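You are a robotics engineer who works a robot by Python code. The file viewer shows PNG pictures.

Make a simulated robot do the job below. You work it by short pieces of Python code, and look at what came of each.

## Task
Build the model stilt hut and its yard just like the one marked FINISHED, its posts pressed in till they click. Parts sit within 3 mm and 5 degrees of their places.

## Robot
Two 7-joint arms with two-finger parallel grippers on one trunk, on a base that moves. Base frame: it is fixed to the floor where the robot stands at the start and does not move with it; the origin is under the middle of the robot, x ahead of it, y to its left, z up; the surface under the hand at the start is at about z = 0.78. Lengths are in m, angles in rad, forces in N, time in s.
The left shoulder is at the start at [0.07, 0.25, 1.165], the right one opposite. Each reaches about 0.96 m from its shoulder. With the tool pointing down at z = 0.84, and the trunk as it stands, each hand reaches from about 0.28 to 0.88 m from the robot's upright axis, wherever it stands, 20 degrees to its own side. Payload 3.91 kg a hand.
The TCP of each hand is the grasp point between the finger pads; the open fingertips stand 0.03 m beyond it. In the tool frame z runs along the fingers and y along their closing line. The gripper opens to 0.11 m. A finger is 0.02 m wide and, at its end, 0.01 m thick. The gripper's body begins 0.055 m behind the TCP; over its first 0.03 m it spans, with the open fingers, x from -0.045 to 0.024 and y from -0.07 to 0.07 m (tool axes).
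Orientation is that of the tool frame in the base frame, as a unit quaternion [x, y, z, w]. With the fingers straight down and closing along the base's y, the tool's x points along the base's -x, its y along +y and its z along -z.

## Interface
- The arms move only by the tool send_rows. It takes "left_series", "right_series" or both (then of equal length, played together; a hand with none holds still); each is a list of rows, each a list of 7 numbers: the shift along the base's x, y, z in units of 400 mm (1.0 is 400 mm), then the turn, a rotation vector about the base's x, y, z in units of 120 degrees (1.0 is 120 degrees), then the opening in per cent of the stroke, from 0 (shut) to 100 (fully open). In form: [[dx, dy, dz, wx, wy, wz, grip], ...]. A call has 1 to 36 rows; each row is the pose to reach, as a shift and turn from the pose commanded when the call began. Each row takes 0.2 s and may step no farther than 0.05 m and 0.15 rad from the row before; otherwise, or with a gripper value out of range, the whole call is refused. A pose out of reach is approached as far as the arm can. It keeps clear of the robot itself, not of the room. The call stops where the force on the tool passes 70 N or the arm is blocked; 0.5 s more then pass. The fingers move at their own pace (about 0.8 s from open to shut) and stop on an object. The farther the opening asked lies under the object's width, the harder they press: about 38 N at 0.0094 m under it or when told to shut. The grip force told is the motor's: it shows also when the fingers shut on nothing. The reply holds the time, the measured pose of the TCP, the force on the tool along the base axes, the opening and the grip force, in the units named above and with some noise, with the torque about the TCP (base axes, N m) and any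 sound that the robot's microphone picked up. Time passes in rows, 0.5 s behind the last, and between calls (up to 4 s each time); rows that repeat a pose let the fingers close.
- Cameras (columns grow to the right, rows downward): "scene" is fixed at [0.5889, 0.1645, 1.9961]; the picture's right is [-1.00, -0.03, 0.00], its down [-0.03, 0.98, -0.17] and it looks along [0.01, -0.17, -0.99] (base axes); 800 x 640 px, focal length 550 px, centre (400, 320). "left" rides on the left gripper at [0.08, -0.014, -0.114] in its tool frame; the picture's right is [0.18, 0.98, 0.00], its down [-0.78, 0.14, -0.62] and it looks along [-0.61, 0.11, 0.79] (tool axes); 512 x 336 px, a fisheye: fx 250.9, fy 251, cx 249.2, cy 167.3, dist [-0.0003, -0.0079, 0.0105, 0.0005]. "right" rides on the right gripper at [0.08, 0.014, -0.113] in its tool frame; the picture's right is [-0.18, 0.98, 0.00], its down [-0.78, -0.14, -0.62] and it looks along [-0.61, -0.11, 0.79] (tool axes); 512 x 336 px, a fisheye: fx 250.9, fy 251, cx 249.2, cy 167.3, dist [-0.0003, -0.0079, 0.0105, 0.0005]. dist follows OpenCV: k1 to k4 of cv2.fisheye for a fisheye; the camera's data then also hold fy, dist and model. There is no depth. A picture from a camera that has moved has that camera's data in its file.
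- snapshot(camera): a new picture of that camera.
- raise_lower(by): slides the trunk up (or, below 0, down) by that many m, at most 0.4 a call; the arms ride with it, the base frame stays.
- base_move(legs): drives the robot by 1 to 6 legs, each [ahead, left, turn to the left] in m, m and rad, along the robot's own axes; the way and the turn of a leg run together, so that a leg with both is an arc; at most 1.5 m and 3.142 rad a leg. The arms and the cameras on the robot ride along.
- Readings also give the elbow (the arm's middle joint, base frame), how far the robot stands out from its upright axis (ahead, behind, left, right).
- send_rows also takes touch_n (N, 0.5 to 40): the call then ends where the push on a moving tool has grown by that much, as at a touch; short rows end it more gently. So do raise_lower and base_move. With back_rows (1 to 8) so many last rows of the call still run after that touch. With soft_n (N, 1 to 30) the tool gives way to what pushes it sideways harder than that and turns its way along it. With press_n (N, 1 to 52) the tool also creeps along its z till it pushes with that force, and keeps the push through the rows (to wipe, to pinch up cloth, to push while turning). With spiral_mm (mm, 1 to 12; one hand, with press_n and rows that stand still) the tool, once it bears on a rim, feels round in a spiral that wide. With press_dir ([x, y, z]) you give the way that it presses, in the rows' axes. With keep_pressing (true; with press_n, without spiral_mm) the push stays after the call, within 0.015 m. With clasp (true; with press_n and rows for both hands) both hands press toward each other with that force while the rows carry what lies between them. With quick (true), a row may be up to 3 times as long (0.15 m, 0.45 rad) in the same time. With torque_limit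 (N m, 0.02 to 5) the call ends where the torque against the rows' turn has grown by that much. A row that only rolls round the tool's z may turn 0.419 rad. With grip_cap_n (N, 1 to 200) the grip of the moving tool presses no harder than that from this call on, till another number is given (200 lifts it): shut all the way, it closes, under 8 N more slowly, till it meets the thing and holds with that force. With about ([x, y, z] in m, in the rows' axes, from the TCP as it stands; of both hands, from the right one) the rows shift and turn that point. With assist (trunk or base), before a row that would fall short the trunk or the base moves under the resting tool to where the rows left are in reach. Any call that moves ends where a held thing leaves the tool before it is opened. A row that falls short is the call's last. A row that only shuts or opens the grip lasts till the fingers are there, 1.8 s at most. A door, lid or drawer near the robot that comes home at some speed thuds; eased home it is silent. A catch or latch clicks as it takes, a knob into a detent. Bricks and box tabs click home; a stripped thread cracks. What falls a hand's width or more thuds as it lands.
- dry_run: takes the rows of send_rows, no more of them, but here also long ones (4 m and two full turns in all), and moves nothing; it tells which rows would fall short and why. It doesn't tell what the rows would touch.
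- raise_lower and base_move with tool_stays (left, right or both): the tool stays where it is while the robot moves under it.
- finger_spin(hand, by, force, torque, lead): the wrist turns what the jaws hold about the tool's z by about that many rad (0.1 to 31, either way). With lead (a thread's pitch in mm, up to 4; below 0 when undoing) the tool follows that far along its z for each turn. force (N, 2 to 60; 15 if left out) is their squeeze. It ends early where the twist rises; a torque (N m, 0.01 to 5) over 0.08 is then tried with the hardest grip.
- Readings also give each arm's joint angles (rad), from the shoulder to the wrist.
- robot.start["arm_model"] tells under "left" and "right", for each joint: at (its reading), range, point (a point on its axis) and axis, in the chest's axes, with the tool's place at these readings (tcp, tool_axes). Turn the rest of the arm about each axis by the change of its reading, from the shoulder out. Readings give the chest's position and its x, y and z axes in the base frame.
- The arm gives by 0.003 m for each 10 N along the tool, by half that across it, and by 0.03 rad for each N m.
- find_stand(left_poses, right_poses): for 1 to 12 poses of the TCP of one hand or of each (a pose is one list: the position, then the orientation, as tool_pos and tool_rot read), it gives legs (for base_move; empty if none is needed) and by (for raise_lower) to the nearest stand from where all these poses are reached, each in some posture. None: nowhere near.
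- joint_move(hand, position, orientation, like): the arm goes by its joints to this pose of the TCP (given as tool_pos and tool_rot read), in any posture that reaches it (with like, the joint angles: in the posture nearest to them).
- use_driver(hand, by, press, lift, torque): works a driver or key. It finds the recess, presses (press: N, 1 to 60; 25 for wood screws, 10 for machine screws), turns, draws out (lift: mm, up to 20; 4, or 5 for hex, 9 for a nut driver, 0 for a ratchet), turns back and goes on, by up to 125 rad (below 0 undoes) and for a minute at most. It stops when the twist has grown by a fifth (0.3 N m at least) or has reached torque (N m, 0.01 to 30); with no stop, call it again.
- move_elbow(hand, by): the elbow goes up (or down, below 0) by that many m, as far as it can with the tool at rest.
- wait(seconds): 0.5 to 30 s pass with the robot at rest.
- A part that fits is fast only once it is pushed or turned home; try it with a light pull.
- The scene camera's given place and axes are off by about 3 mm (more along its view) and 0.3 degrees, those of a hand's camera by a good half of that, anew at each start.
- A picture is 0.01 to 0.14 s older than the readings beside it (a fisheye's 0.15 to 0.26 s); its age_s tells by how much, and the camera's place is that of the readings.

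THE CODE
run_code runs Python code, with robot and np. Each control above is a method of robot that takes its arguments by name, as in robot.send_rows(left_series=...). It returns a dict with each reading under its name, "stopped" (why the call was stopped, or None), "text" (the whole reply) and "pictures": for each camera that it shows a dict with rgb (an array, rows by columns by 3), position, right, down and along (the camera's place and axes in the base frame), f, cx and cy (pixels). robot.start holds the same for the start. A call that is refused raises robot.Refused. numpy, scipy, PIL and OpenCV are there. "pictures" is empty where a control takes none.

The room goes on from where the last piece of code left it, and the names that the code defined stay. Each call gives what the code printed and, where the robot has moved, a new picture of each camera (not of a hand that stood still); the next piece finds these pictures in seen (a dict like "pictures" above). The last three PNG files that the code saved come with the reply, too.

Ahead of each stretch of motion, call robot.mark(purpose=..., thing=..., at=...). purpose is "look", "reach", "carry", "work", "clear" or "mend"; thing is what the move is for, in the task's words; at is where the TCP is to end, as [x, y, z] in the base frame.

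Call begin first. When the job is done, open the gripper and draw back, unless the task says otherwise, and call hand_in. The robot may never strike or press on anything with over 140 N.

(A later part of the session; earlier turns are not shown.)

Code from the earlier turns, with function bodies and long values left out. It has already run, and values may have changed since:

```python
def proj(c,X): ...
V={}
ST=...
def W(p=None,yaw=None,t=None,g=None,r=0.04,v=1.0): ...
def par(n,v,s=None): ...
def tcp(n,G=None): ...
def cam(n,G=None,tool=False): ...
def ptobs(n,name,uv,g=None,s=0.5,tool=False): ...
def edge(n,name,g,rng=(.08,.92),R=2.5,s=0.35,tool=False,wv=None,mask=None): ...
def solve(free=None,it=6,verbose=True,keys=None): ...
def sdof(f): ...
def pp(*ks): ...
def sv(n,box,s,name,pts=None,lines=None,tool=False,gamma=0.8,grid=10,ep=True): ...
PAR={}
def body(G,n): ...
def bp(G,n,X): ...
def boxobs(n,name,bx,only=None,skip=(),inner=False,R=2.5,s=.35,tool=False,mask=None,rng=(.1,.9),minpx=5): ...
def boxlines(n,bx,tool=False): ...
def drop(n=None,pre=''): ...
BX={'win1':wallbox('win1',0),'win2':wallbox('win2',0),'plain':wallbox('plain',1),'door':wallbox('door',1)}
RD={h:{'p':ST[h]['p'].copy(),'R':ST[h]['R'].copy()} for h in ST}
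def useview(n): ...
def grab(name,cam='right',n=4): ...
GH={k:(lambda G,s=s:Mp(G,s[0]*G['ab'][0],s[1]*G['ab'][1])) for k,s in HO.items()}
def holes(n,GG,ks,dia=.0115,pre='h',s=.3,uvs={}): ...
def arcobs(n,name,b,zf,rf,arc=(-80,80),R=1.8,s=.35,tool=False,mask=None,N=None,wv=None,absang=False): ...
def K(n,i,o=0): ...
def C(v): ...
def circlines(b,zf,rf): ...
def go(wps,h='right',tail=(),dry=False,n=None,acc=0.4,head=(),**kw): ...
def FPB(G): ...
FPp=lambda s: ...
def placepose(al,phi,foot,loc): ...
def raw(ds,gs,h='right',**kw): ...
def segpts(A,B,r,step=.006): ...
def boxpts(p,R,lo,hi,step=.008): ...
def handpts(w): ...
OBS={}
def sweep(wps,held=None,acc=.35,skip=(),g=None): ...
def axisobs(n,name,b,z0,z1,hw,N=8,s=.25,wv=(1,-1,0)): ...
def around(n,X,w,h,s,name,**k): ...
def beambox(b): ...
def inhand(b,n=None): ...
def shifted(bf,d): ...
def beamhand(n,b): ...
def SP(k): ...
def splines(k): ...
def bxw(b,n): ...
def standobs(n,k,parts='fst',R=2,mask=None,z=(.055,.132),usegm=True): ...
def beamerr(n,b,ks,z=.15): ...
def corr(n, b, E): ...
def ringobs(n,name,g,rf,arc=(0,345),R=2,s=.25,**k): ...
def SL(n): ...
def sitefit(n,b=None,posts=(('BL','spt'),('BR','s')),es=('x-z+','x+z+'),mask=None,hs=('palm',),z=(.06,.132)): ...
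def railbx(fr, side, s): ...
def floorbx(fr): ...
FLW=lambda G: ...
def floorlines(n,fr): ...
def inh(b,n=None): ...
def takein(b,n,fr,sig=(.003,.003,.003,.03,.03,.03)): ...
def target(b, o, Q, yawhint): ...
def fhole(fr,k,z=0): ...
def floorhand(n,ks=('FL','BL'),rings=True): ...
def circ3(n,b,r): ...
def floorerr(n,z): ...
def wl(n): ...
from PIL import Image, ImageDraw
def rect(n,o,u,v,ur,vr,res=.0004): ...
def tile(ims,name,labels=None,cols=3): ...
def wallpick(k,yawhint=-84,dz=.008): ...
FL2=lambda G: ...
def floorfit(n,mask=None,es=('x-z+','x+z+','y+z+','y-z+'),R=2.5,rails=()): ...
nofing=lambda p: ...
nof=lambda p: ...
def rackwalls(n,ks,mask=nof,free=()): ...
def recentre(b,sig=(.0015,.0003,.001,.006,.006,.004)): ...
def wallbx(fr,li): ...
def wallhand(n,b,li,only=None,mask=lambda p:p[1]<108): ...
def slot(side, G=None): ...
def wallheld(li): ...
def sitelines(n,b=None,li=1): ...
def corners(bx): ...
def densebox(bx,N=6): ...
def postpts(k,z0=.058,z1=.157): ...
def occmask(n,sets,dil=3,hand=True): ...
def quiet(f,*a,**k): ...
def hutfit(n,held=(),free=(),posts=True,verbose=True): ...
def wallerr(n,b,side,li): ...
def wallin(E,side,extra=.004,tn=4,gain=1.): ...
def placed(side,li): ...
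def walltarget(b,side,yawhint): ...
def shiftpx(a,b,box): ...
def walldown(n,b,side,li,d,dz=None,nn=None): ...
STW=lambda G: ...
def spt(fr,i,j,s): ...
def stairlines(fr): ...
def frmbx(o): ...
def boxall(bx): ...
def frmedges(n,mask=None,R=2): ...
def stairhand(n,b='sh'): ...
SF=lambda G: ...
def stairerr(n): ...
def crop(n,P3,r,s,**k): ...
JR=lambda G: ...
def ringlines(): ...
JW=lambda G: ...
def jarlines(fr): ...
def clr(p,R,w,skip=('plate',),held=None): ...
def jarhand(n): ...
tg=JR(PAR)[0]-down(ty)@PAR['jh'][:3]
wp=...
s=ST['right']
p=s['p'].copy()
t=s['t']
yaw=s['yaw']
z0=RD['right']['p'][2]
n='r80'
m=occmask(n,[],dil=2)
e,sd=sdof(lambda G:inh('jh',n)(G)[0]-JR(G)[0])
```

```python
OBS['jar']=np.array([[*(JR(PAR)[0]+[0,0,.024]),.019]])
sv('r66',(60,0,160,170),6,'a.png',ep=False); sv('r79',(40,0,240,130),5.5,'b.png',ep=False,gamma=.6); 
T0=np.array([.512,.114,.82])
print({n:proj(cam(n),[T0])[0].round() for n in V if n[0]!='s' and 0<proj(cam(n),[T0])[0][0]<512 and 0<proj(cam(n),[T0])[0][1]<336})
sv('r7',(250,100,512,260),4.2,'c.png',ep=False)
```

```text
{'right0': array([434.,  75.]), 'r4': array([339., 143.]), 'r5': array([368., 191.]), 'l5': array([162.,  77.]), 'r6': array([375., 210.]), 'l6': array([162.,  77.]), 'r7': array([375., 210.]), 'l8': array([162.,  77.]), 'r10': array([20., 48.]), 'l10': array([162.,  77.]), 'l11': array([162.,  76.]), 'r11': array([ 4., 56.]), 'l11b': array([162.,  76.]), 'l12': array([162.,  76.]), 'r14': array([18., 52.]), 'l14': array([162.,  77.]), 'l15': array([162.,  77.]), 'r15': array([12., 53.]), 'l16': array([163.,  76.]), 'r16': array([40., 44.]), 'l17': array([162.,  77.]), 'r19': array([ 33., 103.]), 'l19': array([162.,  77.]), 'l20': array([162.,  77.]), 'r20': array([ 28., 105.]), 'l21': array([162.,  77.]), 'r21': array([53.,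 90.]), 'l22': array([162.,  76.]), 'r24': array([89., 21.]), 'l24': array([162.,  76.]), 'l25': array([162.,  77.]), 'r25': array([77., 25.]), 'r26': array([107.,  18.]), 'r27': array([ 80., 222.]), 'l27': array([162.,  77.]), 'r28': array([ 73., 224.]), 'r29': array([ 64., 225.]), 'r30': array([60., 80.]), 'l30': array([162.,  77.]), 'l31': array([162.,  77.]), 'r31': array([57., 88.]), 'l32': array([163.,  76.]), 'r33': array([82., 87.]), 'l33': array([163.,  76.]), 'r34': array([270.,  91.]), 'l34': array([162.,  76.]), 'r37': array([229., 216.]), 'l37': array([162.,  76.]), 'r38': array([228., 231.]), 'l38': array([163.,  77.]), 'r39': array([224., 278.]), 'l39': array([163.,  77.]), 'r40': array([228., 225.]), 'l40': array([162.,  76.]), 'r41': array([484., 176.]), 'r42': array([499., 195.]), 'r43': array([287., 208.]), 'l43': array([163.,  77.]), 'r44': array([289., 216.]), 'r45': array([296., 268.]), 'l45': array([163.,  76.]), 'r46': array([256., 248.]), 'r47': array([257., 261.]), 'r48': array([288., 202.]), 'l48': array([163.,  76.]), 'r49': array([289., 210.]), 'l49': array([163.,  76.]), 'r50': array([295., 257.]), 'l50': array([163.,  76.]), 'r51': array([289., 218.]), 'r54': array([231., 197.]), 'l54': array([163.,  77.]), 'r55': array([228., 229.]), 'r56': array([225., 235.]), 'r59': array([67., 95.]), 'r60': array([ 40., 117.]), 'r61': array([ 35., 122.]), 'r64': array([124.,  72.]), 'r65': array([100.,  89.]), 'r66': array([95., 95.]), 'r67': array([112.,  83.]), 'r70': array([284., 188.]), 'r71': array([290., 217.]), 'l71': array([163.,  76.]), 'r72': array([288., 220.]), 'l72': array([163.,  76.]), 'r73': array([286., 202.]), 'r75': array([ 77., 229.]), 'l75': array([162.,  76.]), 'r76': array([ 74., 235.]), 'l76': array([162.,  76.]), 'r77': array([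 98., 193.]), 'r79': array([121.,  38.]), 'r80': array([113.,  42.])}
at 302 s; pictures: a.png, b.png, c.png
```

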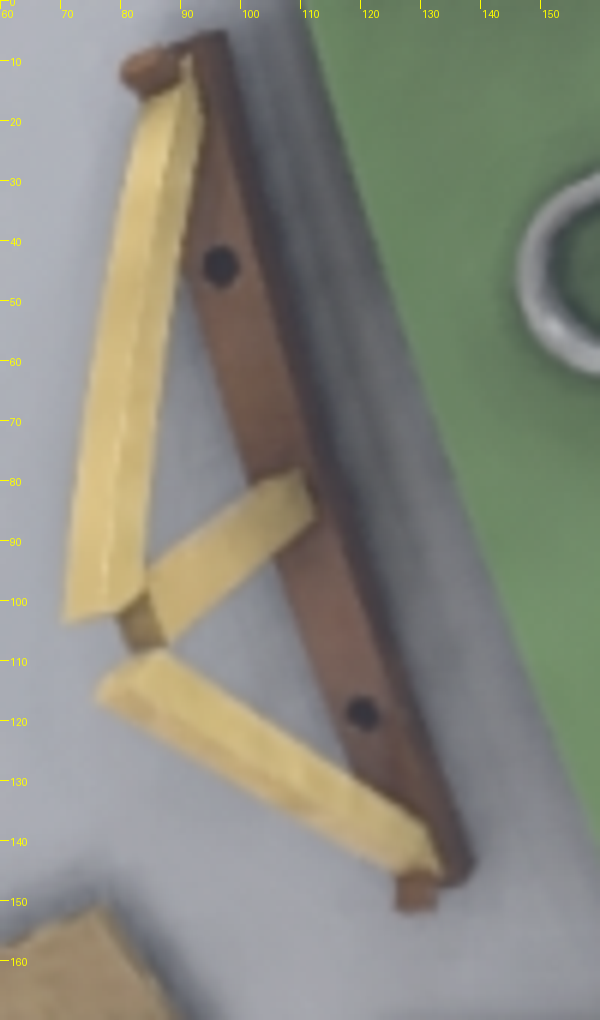

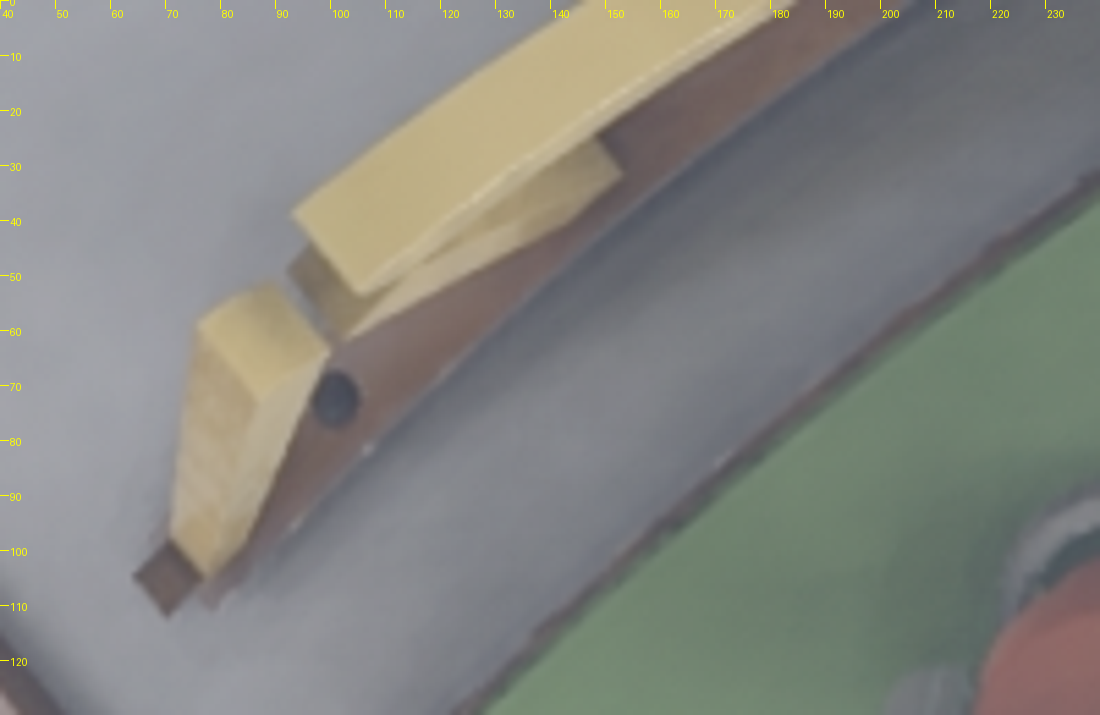

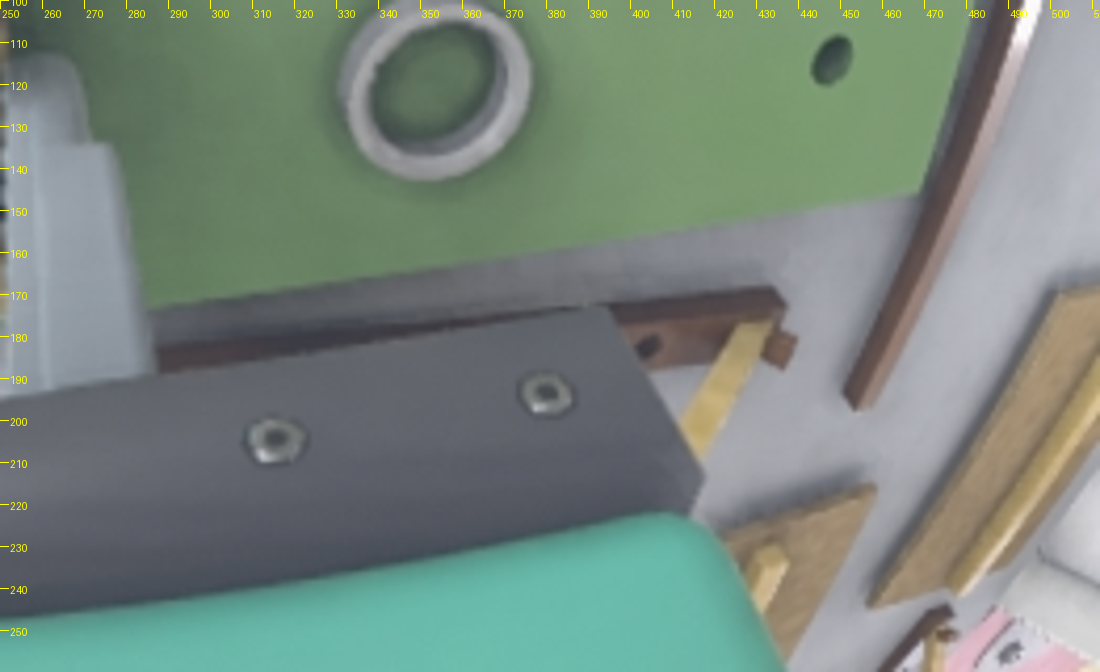

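```python
par('tr1',[.512,.114,.7806,0,0,np.radians(9)],[1,1,.0005,.002,.002,1]); par('tie',[.095,.009,.010,.0043],[.01,.003,.003,.001])
TR1=lambda G:body(G,'tr1')
def thole(fr,s,top=1): return shifted(fr,lambda G:[s*G['ab'][0],0,G['tie'][2]*top])
def tiebx(fr): return lambda G:(*fr(G),np.array([-G['tie'][0],-G['tie'][1],0]),G['tie'][:3].copy())
for n,s_,uv in(('r66',-1,(96.8,44.2)),('r66',1,(120.3,118.7)),('r79',1,(100.9,72.5)),('r7',1,(404.6,182.3))): ptobs(n,f'th{s_}',uv,lambda G,s_=s_:thole(TR1,s_)(G)[0],.4)
solve(free=['tr1','tie']); pp('tr1'); pp('tie'); print(np.degrees(PAR['tr1'][5]))
o,Q=TR1(PAR)
ims=[]
for n in('r66','r61','r31','r11','l45','r41'):
    side=np.sign((cam(n)['position']-o)@Q[:,1]); im=Image.fromarray(rect(n,o+Q[:,1]*side*.005,Q[:,0],Q[:,2],(-.11,.11),(-.005,.09),.0004)); d=ImageDraw.Draw(im)
    for x in np.arange(-.1,.101,.02): d.line([((x+.11)/.0004,0),((x+.11)/.0004,6)],fill=(255,255,0)); d.text(((x+.11)/.0004,6),str(round(x*1000)),fill=(255,255,0))
    for z in np.arange(0,.09,.01): d.line([(0,(.09-z)/.0004),(6,(.09-z)/.0004)],fill=(255,255,0)); d.text((7,(.09-z)/.0004-5),str(round(z*1000)),fill=(255,255,0))
    ims.append(np.asarray(im))
tile(ims,'a.png',cols=2)
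```

```text
factors 4 rms 0.76 worst []
  tr1 [ 0.509   0.1169  0.7806 -0.      0.      0.1073] +- [0.41 0.43 0.49 2.   2.   6.64]
  tie [0.095  0.009  0.0086 0.0043] +- [10.    3.    0.79  1.  ]
6.14743122813314
at 302 s; pictures: a.png
```

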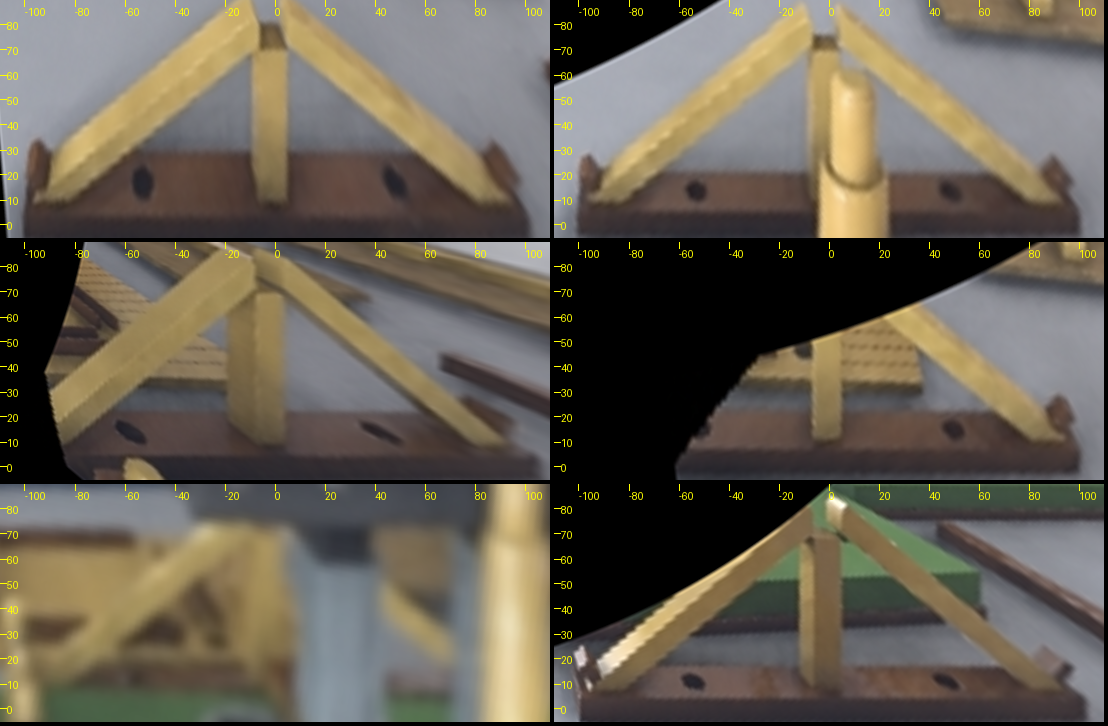

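```python
par('raf',[np.radians(40),.090,.0137,.008,.005,.122],[.1,.01,.01,.003,.002,.01])  # slope, apex z of top face, s0, thickness, half width, s at stop
par('king',[.005,.005,.070],[.002,.002,.005]); par('stop',[.010,.006],[.004,.003])
def rpt(fr,sx,s,h,y):
    def f(G):
        th,za=G['raf'][:2]; ss=s(G) if callable(s) else s; hh=h(G) if callable(h) else h; yy=y(G) if callable(y) else y
        o,Q=fr(G); return o+Q@np.array([sx*(ss*np.cos(th)+hh*np.sin(th)),yy,za-ss*np.sin(th)+hh*np.cos(th)])
    return f
S0=K('raf',2); S1=K('raf',5); TH=lambda G:-G['raf'][3]; HW=lambda sg:(lambda G:sg*G['raf'][4])
def kpt(fr,sx,sy,top): return lambda G:fr(G)[0]+fr(G)[1]@np.array([sx*G['king'][0],sy*G['king'][1],G['king'][2] if top else G['tie'][2]])
O=[('r79',rpt(TR1,-1,S0,0,HW(-1)),92.8,38.7),('r79',rpt(TR1,-1,S0,0,HW(1)),105.6,53.8),('r79',rpt(TR1,1,S0,0,HW(-1)),75.6,58.8),('r79',rpt(TR1,1,S0,0,HW(1)),87.2,72.5),('r79',rpt(TR1,1,S0,TH,HW(-1)),89,50.5),('r79',rpt(TR1,1,S0,TH,HW(1)),100,63.5),
('r79',kpt(TR1,1,-1,1),92,49),('r79',kpt(TR1,1,1,1),102.5,62),('r79',kpt(TR1,-1,1,0),153,31.5),('r79',kpt(TR1,1,1,0),143,40.5),
('r79',rpt(TR1,1,S1,K('stop',0),HW(-1)),64,105),('r79',rpt(TR1,1,S1,K('stop',0),HW(1)),70.5,112),('r79',rpt(TR1,1,S1,0,HW(-1)),70.5,97.5),('r79',rpt(TR1,1,S1,0,HW(1)),77,105.3),
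('r66',rpt(TR1,-1,S0,0,HW(-1)),70.5,104),('r66',rpt(TR1,1,S0,0,HW(-1)),75.7,116.5),('r66',rpt(TR1,1,S0,TH,HW(1)),87.7,108.3),('r66',kpt(TR1,-1,1,0),110.5,77.7),('r66',kpt(TR1,1,1,0),112.8,85.3)]
for j,(n,g,u,v) in enumerate(O): ptobs(n,f'trp{j}',(u,v),g,.6)
PAR['tie'][0]=.1
solve(free=['tr1','tie','raf','king','stop'])
def trusslines(fr):
    L=boxall(tiebx(fr))+[circlines(thole(fr,s_),C(0.),K('tie',3)) for s_ in(1,-1)]
    for sx in(1,-1):
        for (sa,sb,ha,hb) in((PAR['raf'][2],PAR['raf'][5],-PAR['raf'][3],0),(PAR['raf'][5],PAR['raf'][5]+PAR['stop'][1],0,PAR['stop'][0])):
            C_=[rpt(fr,sx,s_,h,HW(y))(PAR) for s_ in(sa,sb) for h in(ha,hb) for y in(-1,1)]; L+=[(C_[i],C_[j]) for i in range(8) for j in range(i) if bin(i^j).count('1')==1]
    C_=[kpt(fr,a,b,c)(PAR) for a in(-1,1) for b in(-1,1) for c in(0,1)]; L+=[(C_[i],C_[j]) for i in range(8) for j in range(i) if bin(i^j).count('1')==1]
    return L
for k in('tr1','tie','raf','king','stop'): pp(k)
sv('r66',(60,0,160,170),6,'a.png',ep=False,lines=trusslines(TR1)); sv('r79',(40,0,240,130),5.5,'b.png',ep=False,gamma=.6,lines=trusslines(TR1)); sv('r34',(230,0,320,140),7,'c.png',ep=False,lines=trusslines(TR1))
```

```text
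factors 23 rms 1.21 worst [(('r66', 'trp16'), 4.6), (('r79', 'trp4'), 1.9)]
  tr1 [ 0.5092  0.1167  0.7805 -0.0003  0.0005  0.1072] +- [0.27 0.19 0.49 1.82 1.85 4.53]
  tie [0.095  0.009  0.0082 0.0043] +- [10.    3.    0.67  1.  ]
  raf [0.6904 0.0888 0.0098 0.0081 0.0049 0.1185] +- [6.94 0.68 0.23 0.32 0.13 4.41]
  king [0.0052 0.0049 0.0693] +- [0.28 0.21 0.86]
  stop [0.0086 0.006 ] +- [0.56 3.  ]
at 302 s; pictures: a.png, b.png, c.png
```

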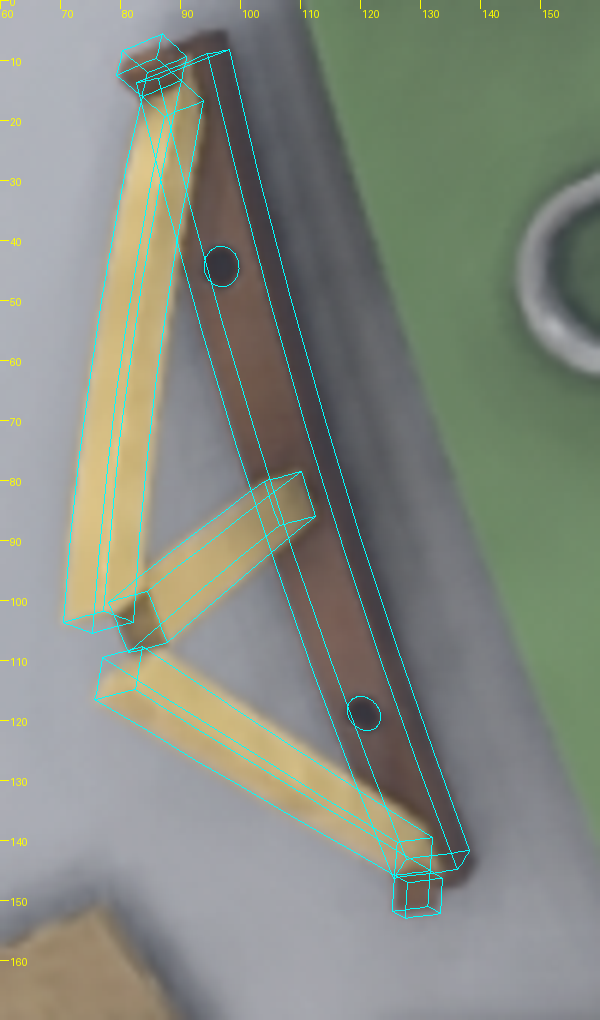

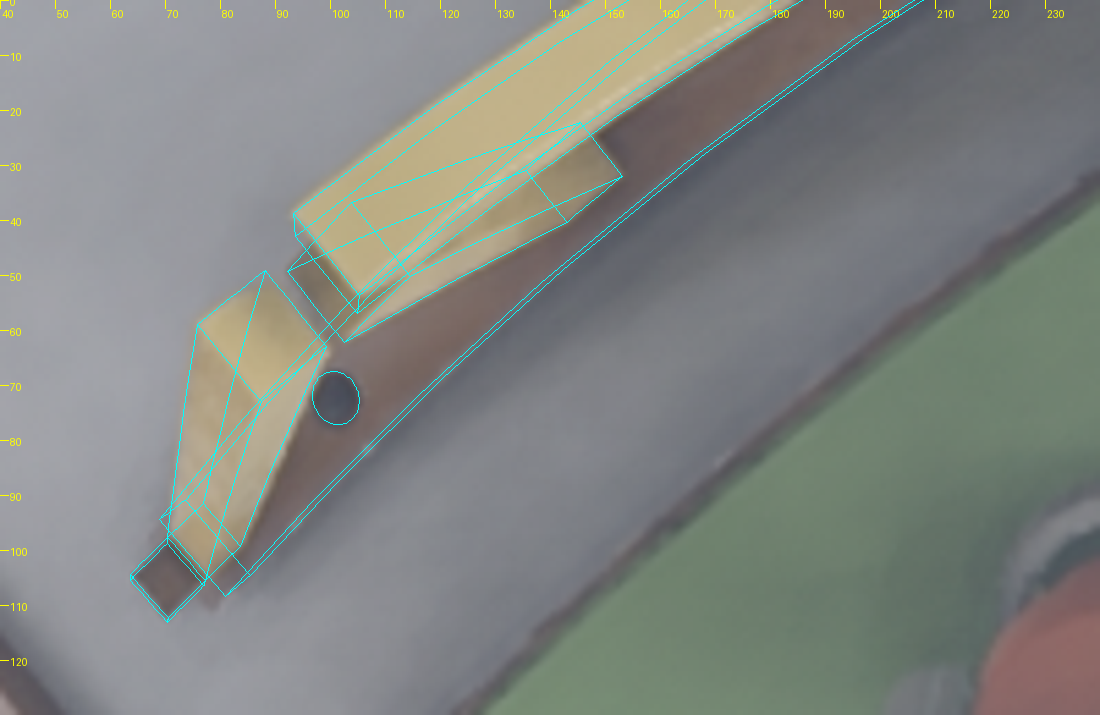

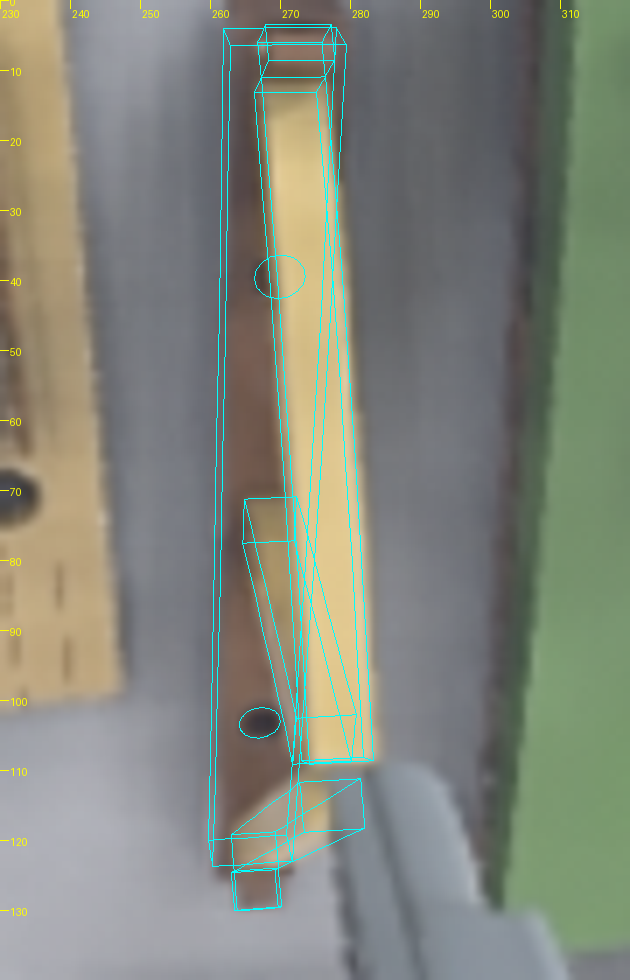

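```python
par('notch',[.0075,.083,.006,.073],[.01,.01,.01,.01])
def npt(fr,sx,top,sy): return lambda G:fr(G)[0]+fr(G)[1]@np.array([sx*G['notch'][0 if top else 2],sy*G['raf'][4],G['notch'][1 if top else 3]])
for n,j,g,uv in(('r79',4,npt(TR1,1,0,-1),(89,50.5)),('r79',5,npt(TR1,1,0,1),(100,63.5)),('r66',16,npt(TR1,1,0,1),(87.7,108.3))): drop(n,f'trp{j}') if j>9 else None; ptobs(n,f'trp{j}',uv,g,.6)
par('tie',[.1,.009,.008,.0043],[.002,.002,.002,.001])
solve(free=['tr1','tie','raf','king','stop','notch'])
for k in('tr1','tie','raf','king','stop','notch'): pp(k)
print(rpt(lambda G:(np.zeros(3),np.eye(3)),1,S0,0,0)(PAR))
A=TR1(PAR)[0]+[0,0,.075]
tile([crop(n,A,18,14,ep=False,gamma=.7) for n in('r66','r61','r41','r31','r42','r76')],'a.png',cols=2)
```

```text
factors 23 rms 0.58 worst []
  tr1 [ 0.5093  0.1165  0.7806  0.     -0.0001  0.1082] +- [0.26 0.18 0.48 1.82 1.85 4.56]
  tie [0.1    0.009  0.008  0.0043] +- [2.   2.   0.64 1.  ]
  raf [0.6926 0.0888 0.0097 0.008  0.0049 0.1195] +- [6.86 0.66 0.23 3.   0.12 4.41]
  king [0.0052 0.0049 0.0691] +- [0.28 0.2  0.84]
  stop [0.0087 0.006 ] +- [0.56 3.  ]
  notch [0.0075 0.083  0.0058 0.0711] +- [10.   10.    0.53  0.93]
[0.0075 0.     0.0826]
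at 302 s; pictures: a.png
```

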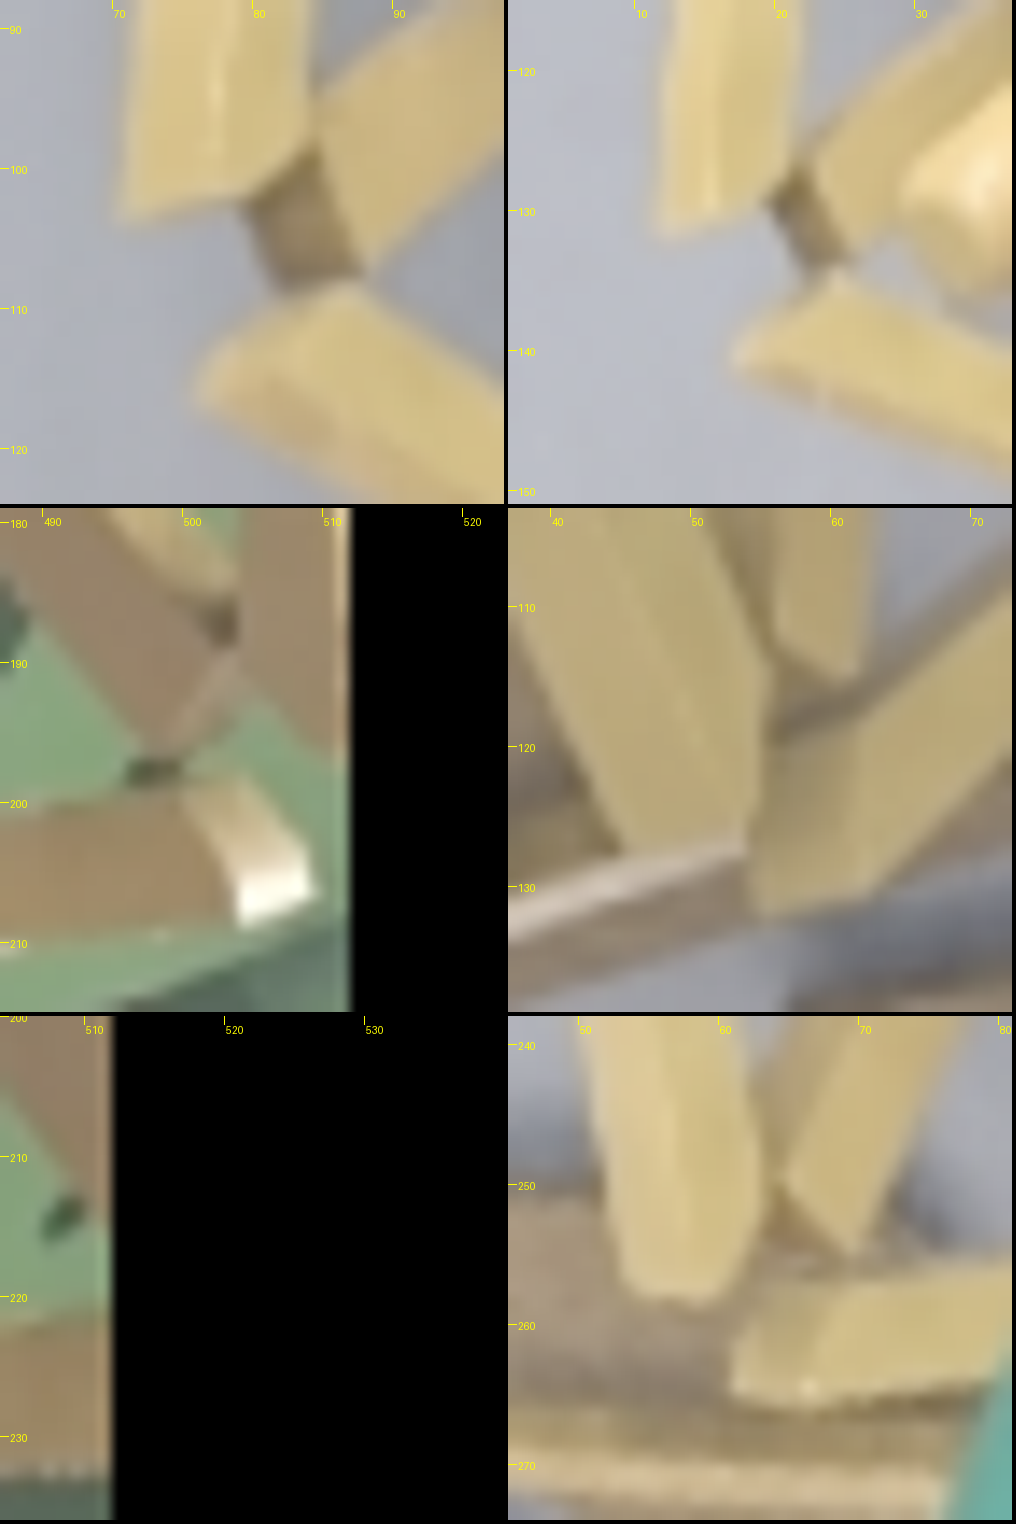

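```python
def trusspts(fr,r=.005):
    o,Q=fr(PAR); P_=[[x,y,.004] for x in np.linspace(-.096,.096,25) for y in(-.005,.005)]+[[0,0,z] for z in np.linspace(.01,.065,8)]+[[sx*x,0,.0888-.0052-x*np.tan(PAR['raf'][0])] for sx in(1,-1) for x in np.linspace(.011,.09,14)]+[[sx*.096,0,.016] for sx in(1,-1)]
    return np.c_[np.array(P_)@Q.T+o,np.full(len(P_),r)]
OBS['truss1']=trusspts(TR1)
useview('r80'); s=ST['right']; p=s['p'].copy()
robot.mark(purpose='clear',thing='jar',at=[float(p[0]),float(p[1]),0.90])
r=go([W([p[0],p[1]-.002,.90],s['yaw'],g=48,v=.6)],head=[48],acc=.5)
grab('r81'); p=s['p'].copy(); pk=bp(PAR,'tr1',[0,0,.078]); yp=np.degrees(PAR['tr1'][5]); print(pk,yp)
wp=[W([p[0]+.005,p[1]-.02,.945],65,g=42,r=.02),W([pk[0],pk[1],.93],yp,g=28,r=.02),W(pk,yp,g=28,v=.35)]
r=go(wp,dry=True); sweep(wp)
assert 'every row' in r['text']
```

```text
grip [48, 48, 48, 48, 48]
t 304.1 stop: None | est [0.4689 0.2043 0.9   ] 74.97 read [0.4685 0.2051 0.8999] yaw 74.89 tilt [ 0.23 -0.11] 
    F [0.8, -0.4, -0.1] Tq [0.0, -0.01, 0.02] w 0.0527 gf 0.0 q [1.237, 0.546, -1.614, 1.869, -1.916, 1.447, -2.443] elb [0.6024, -0.1404, 1.1453]
[0.5093 0.1165 0.8586] 6.198213480442806
15 rows: every row is in reach
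15 rows; nearest: [((0.01, 13), ('hand', 'truss1')), ((0.02, 0), ('hand', 'postFR')), ((0.032, 0), ('hand', 'jar')), ((0.032, 14), ('hand', 'plate')), ((0.033, 0), ('hand', 'floor')), ((0.034, 0), ('hand', 'wallR')), ((0.036, 0), ('hand', 'beams')), ((0.038, 0), ('hand', 'wallF')), ((0.046, 0), ('hand', 'fence'))]
at 304 s; pictures: scene, right
```

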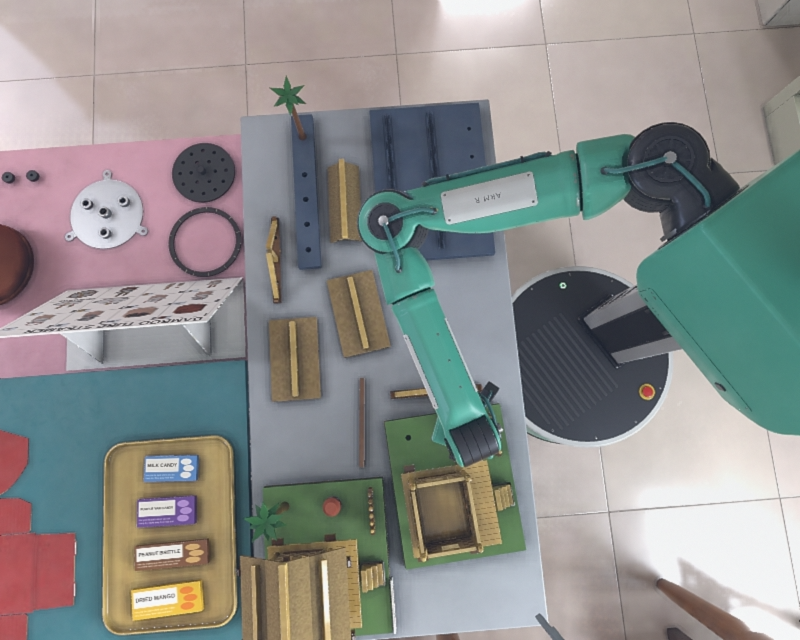

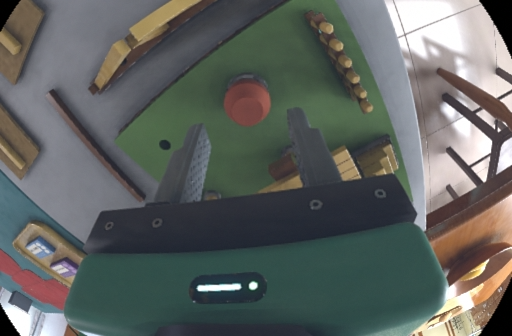

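```python
robot.mark(purpose='reach',thing='first roof truss',at=[float(x) for x in pk])
r=go(wp); grab('r82'); n='r82'
PAR['raf'][3]=.008
def trusslines(fr):
    L=boxall(tiebx(fr))+[circlines(thole(fr,s_),C(0.),K('tie',3)) for s_ in(1,-1)]
    for sx in(1,-1):
        C_=[rpt(fr,sx,s_,h,HW(y))(PAR) for s_ in(PAR['raf'][5],PAR['raf'][5]+PAR['stop'][1]) for h in(0,PAR['stop'][0]) for y in(-1,1)]; L+=[(C_[i],C_[j]) for i in range(8) for j in range(i) if bin(i^j).count('1')==1]
        C_=[npt(fr,sx,0,-1)(PAR),npt(fr,sx,0,1)(PAR),rpt(fr,sx,S0,0,HW(-1))(PAR),rpt(fr,sx,S0,0,HW(1))(PAR)]+[rpt(fr,sx,S1,h,HW(y))(PAR) for h in(-.01,0) for y in(-1,1)]; L+=[(C_[i],C_[j]) for i in range(8) for j in range(i) if bin(i^j).count('1')==1]
    C_=[kpt(fr,a,b,c)(PAR) for a in(-1,1) for b in(-1,1) for c in(0,1)]; L+=[(C_[i],C_[j]) for i in range(8) for j in range(i) if bin(i^j).count('1')==1]
    return L
sv(n,(190,0,310,200),5.5,'a.png',lines=trusslines(TR1)); sv(n,(190,0,310,200),5.5,'b.png')
```

```text
grip [47, 44, 42, 39, 38, 36, 34, 32, 30, 29, 28, 28, 28, 28, 28]
t 307.4 stop: None | est [0.5093 0.1165 0.8586] 6.20 read [0.5105 0.1147 0.8589] yaw 6.31 tilt [0.1  0.24] 
    F [-0.8, 0.0, -0.5] Tq [-0.03, 0.01, 0.02] w 0.0303 gf 0.0 q [1.066, 0.778, -1.531, 1.951, -2.023, 1.412, -1.393] elb [0.5967, -0.2439, 1.1156]
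at 307 s; pictures: scene, right, a.png, b.png
```

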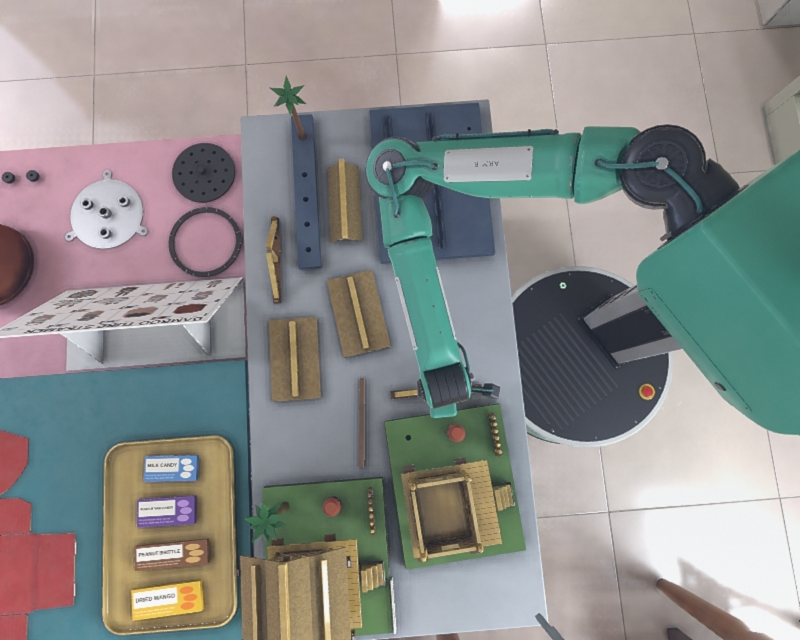

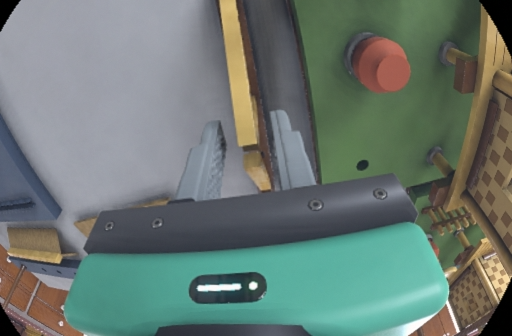

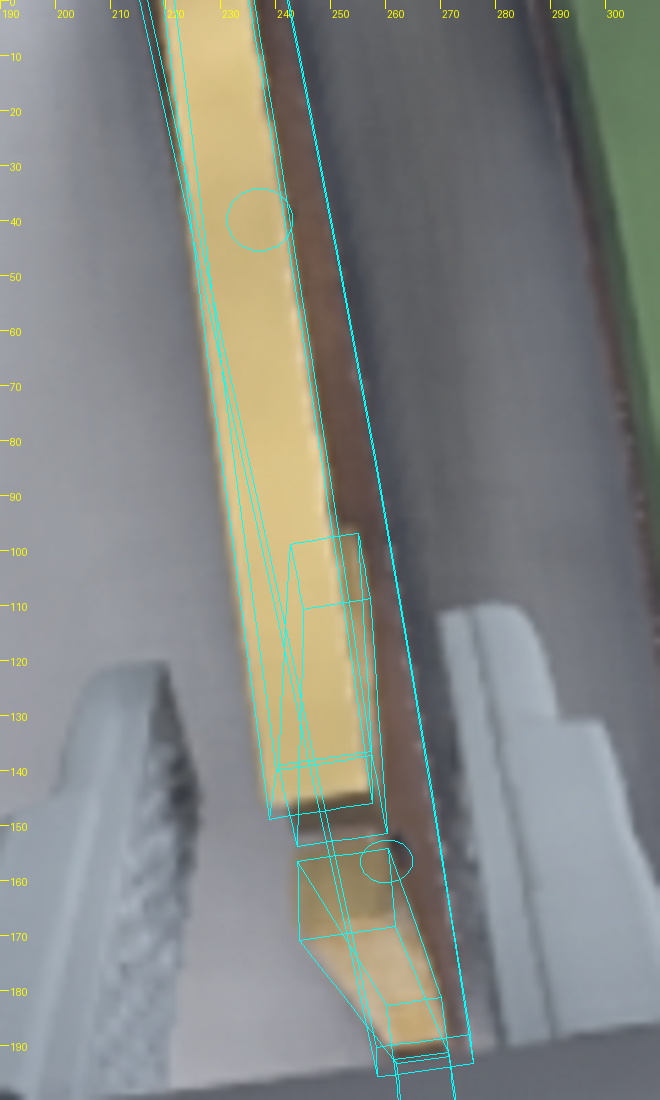

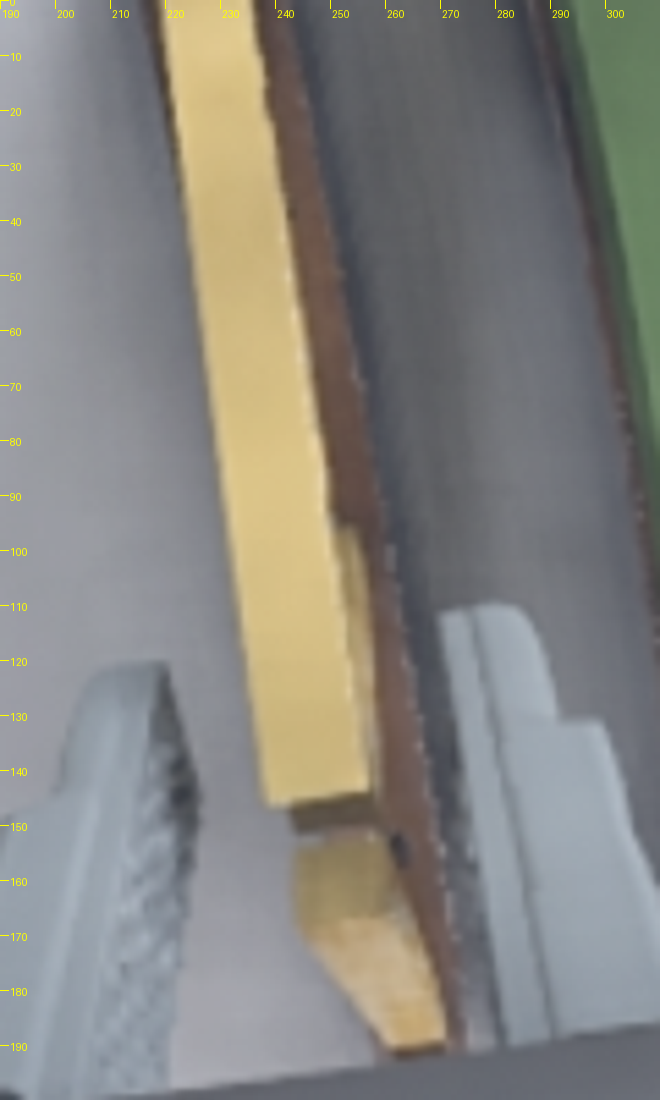

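```python
def tpt(fr,x,sy,top): return lambda G:fr(G)[0]+fr(G)[1]@np.array([x,sy*G['tie'][1],G['tie'][2]*top])
def trussedges(n,fr,pre,tool,sx=-1,sy=1,mask=None,R=2.5,tie=True):
    # sx: the rafter on the camera's side, sy: the side the camera stands on
    E_=[('rl',rpt(fr,sx,.012,0,HW(-sy)),rpt(fr,sx,.075,0,HW(-sy)),.3),('rr',rpt(fr,sx,.03,-.009,HW(sy)),rpt(fr,sx,.10,-.009,HW(sy)),.5),('re',rpt(fr,sx,S0,0,HW(-1)),rpt(fr,sx,S0,0,HW(1)),.35)]
    if tie: E_+=[('tr',tpt(fr,sx*.075,sy,0),tpt(fr,-sx*.02,sy,0),.4)]
    for nm,a,b,s_ in E_: quiet(edge,n,pre+nm,lambda G,a=a,b=b:(a(G),b(G)),R=R,s=s_,tool=tool,mask=mask,rng=(.2,.8) if nm=='re' else (.03,.97))
n='r82'; m=occmask(n,[],dil=2)
for it in range(3):
    trussedges(n,TR1,'t1',False,mask=m,R=3 if it==0 else 1.8); quiet(holes,n,GH,['palm'])
    ptobs(n,'kb',(254.6,95.6),kpt(TR1,-1,1,0),.6)
    solve(free=['T:'+n,'tr1','raf','tie','king','notch','stop'],verbose=it==2)
for k in('tr1','tie','raf','king'): pp(k)
p,R=tcp(n); o,Q=TR1(PAR); print(p,R.T@(o-p),(R.T@Q).round(4))
sv(n,(190,0,310,200),5.5,'a.png',lines=trusslines(TR1))
```

```text
factors 29 rms 0.61 worst []
  tr1 [ 0.5092  0.1166  0.7806  0.     -0.0002  0.108 ] +- [0.25 0.17 0.48 1.73 1.85 3.03]
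  tie [0.1    0.0093 0.0081 0.0043] +- [2.   0.24 0.64 1.  ]
  raf [0.6923 0.0889 0.0097 0.008  0.0049 0.1191] +- [6.09 0.65 0.21 3.   0.08 3.66]
  king [0.0052 0.0049 0.0692] +- [0.25 0.19 0.83]
[0.5102 0.1148 0.8597] [0.0005 0.0016 0.0791] [[-1.     -0.0019  0.0039]
 [-0.0019  1.      0.0033]
 [-0.0039  0.0033 -1.    ]]
at 307 s; pictures: a.png
```

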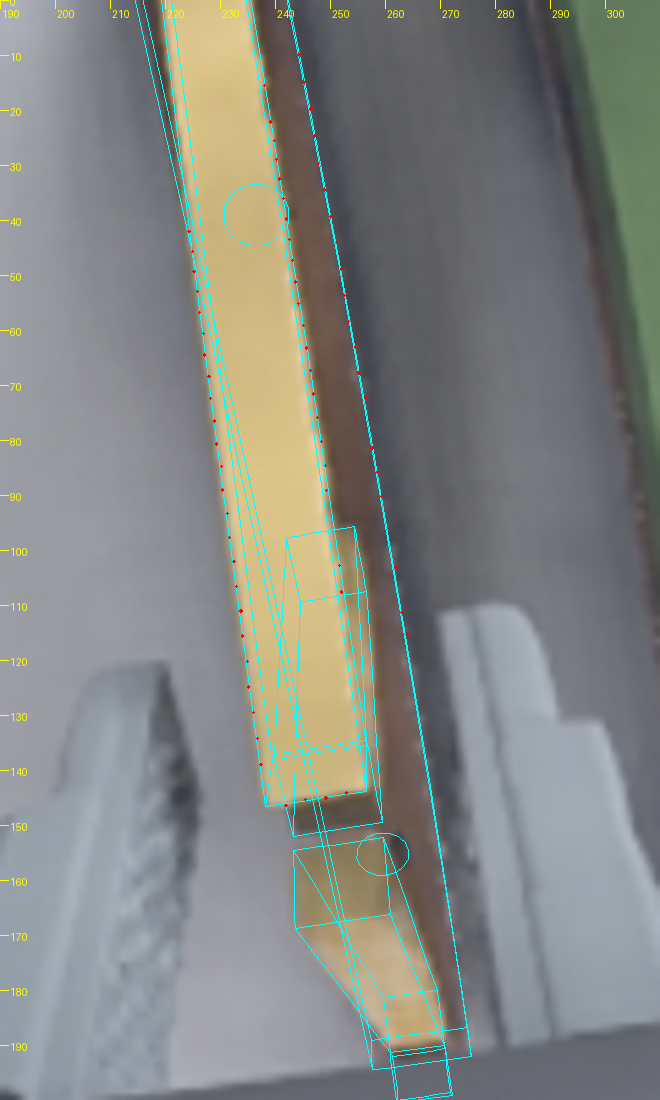

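```python
r=raw([[0,.0005,0]],[0]); grab('r83'); n='r83'
takein('th1','r82',TR1); x=PAR['th1'].copy(); x[1]=0; x[3]=0; x[5]=0; par('th1',x,[.0015,.0004,.001,.006,.004,.004])
def trusshand(n,b,sx=-1,sy=1,tie=True):
    fr=inh(b)
    for it in range(3):
        trussedges(n,fr,b,True,sx,sy,mask=lambda p:p[1]<108 or p[1]>135,R=3 if it==0 else 1.8,tie=tie)
        solve(free=[b],verbose=it==2)
    pp(b)
trusshand(n,'th1')
sv(n,(190,0,310,200),5.5,'a.png',lines=trusslines(inh('th1',n))); sv(n,(220,80,290,180),10,'b.png')
```

```text
t 308.0 stop: None | est [0.5093 0.117  0.8586] 6.20 read [0.5105 0.1174 0.8588] yaw 6.42 tilt [0.1  0.35] 
    F [0.3, 0.0, -0.6] Tq [-0.05, 0.02, -0.04] w 0.0098 gf 38.0 q [1.07, 0.777, -1.529, 1.95, -2.019, 1.415, -1.395] elb [0.5943, -0.241, 1.119]
th1 [ 0.0005  0.0016  0.0791  0.0033 -0.0039  0.0019] [[-1.0, -0.0, 0.0], [-0.0, 1.0, 0.0], [-0.0, 0.0, -1.0]]
factors 4 rms 0.43 worst []
  th1 [-0.0006  0.      0.0784 -0.0028 -0.003   0.0009] +- [0.61 0.19 0.83 3.22 3.89 3.06]
at 308 s; pictures: scene, right, a.png, b.png
```

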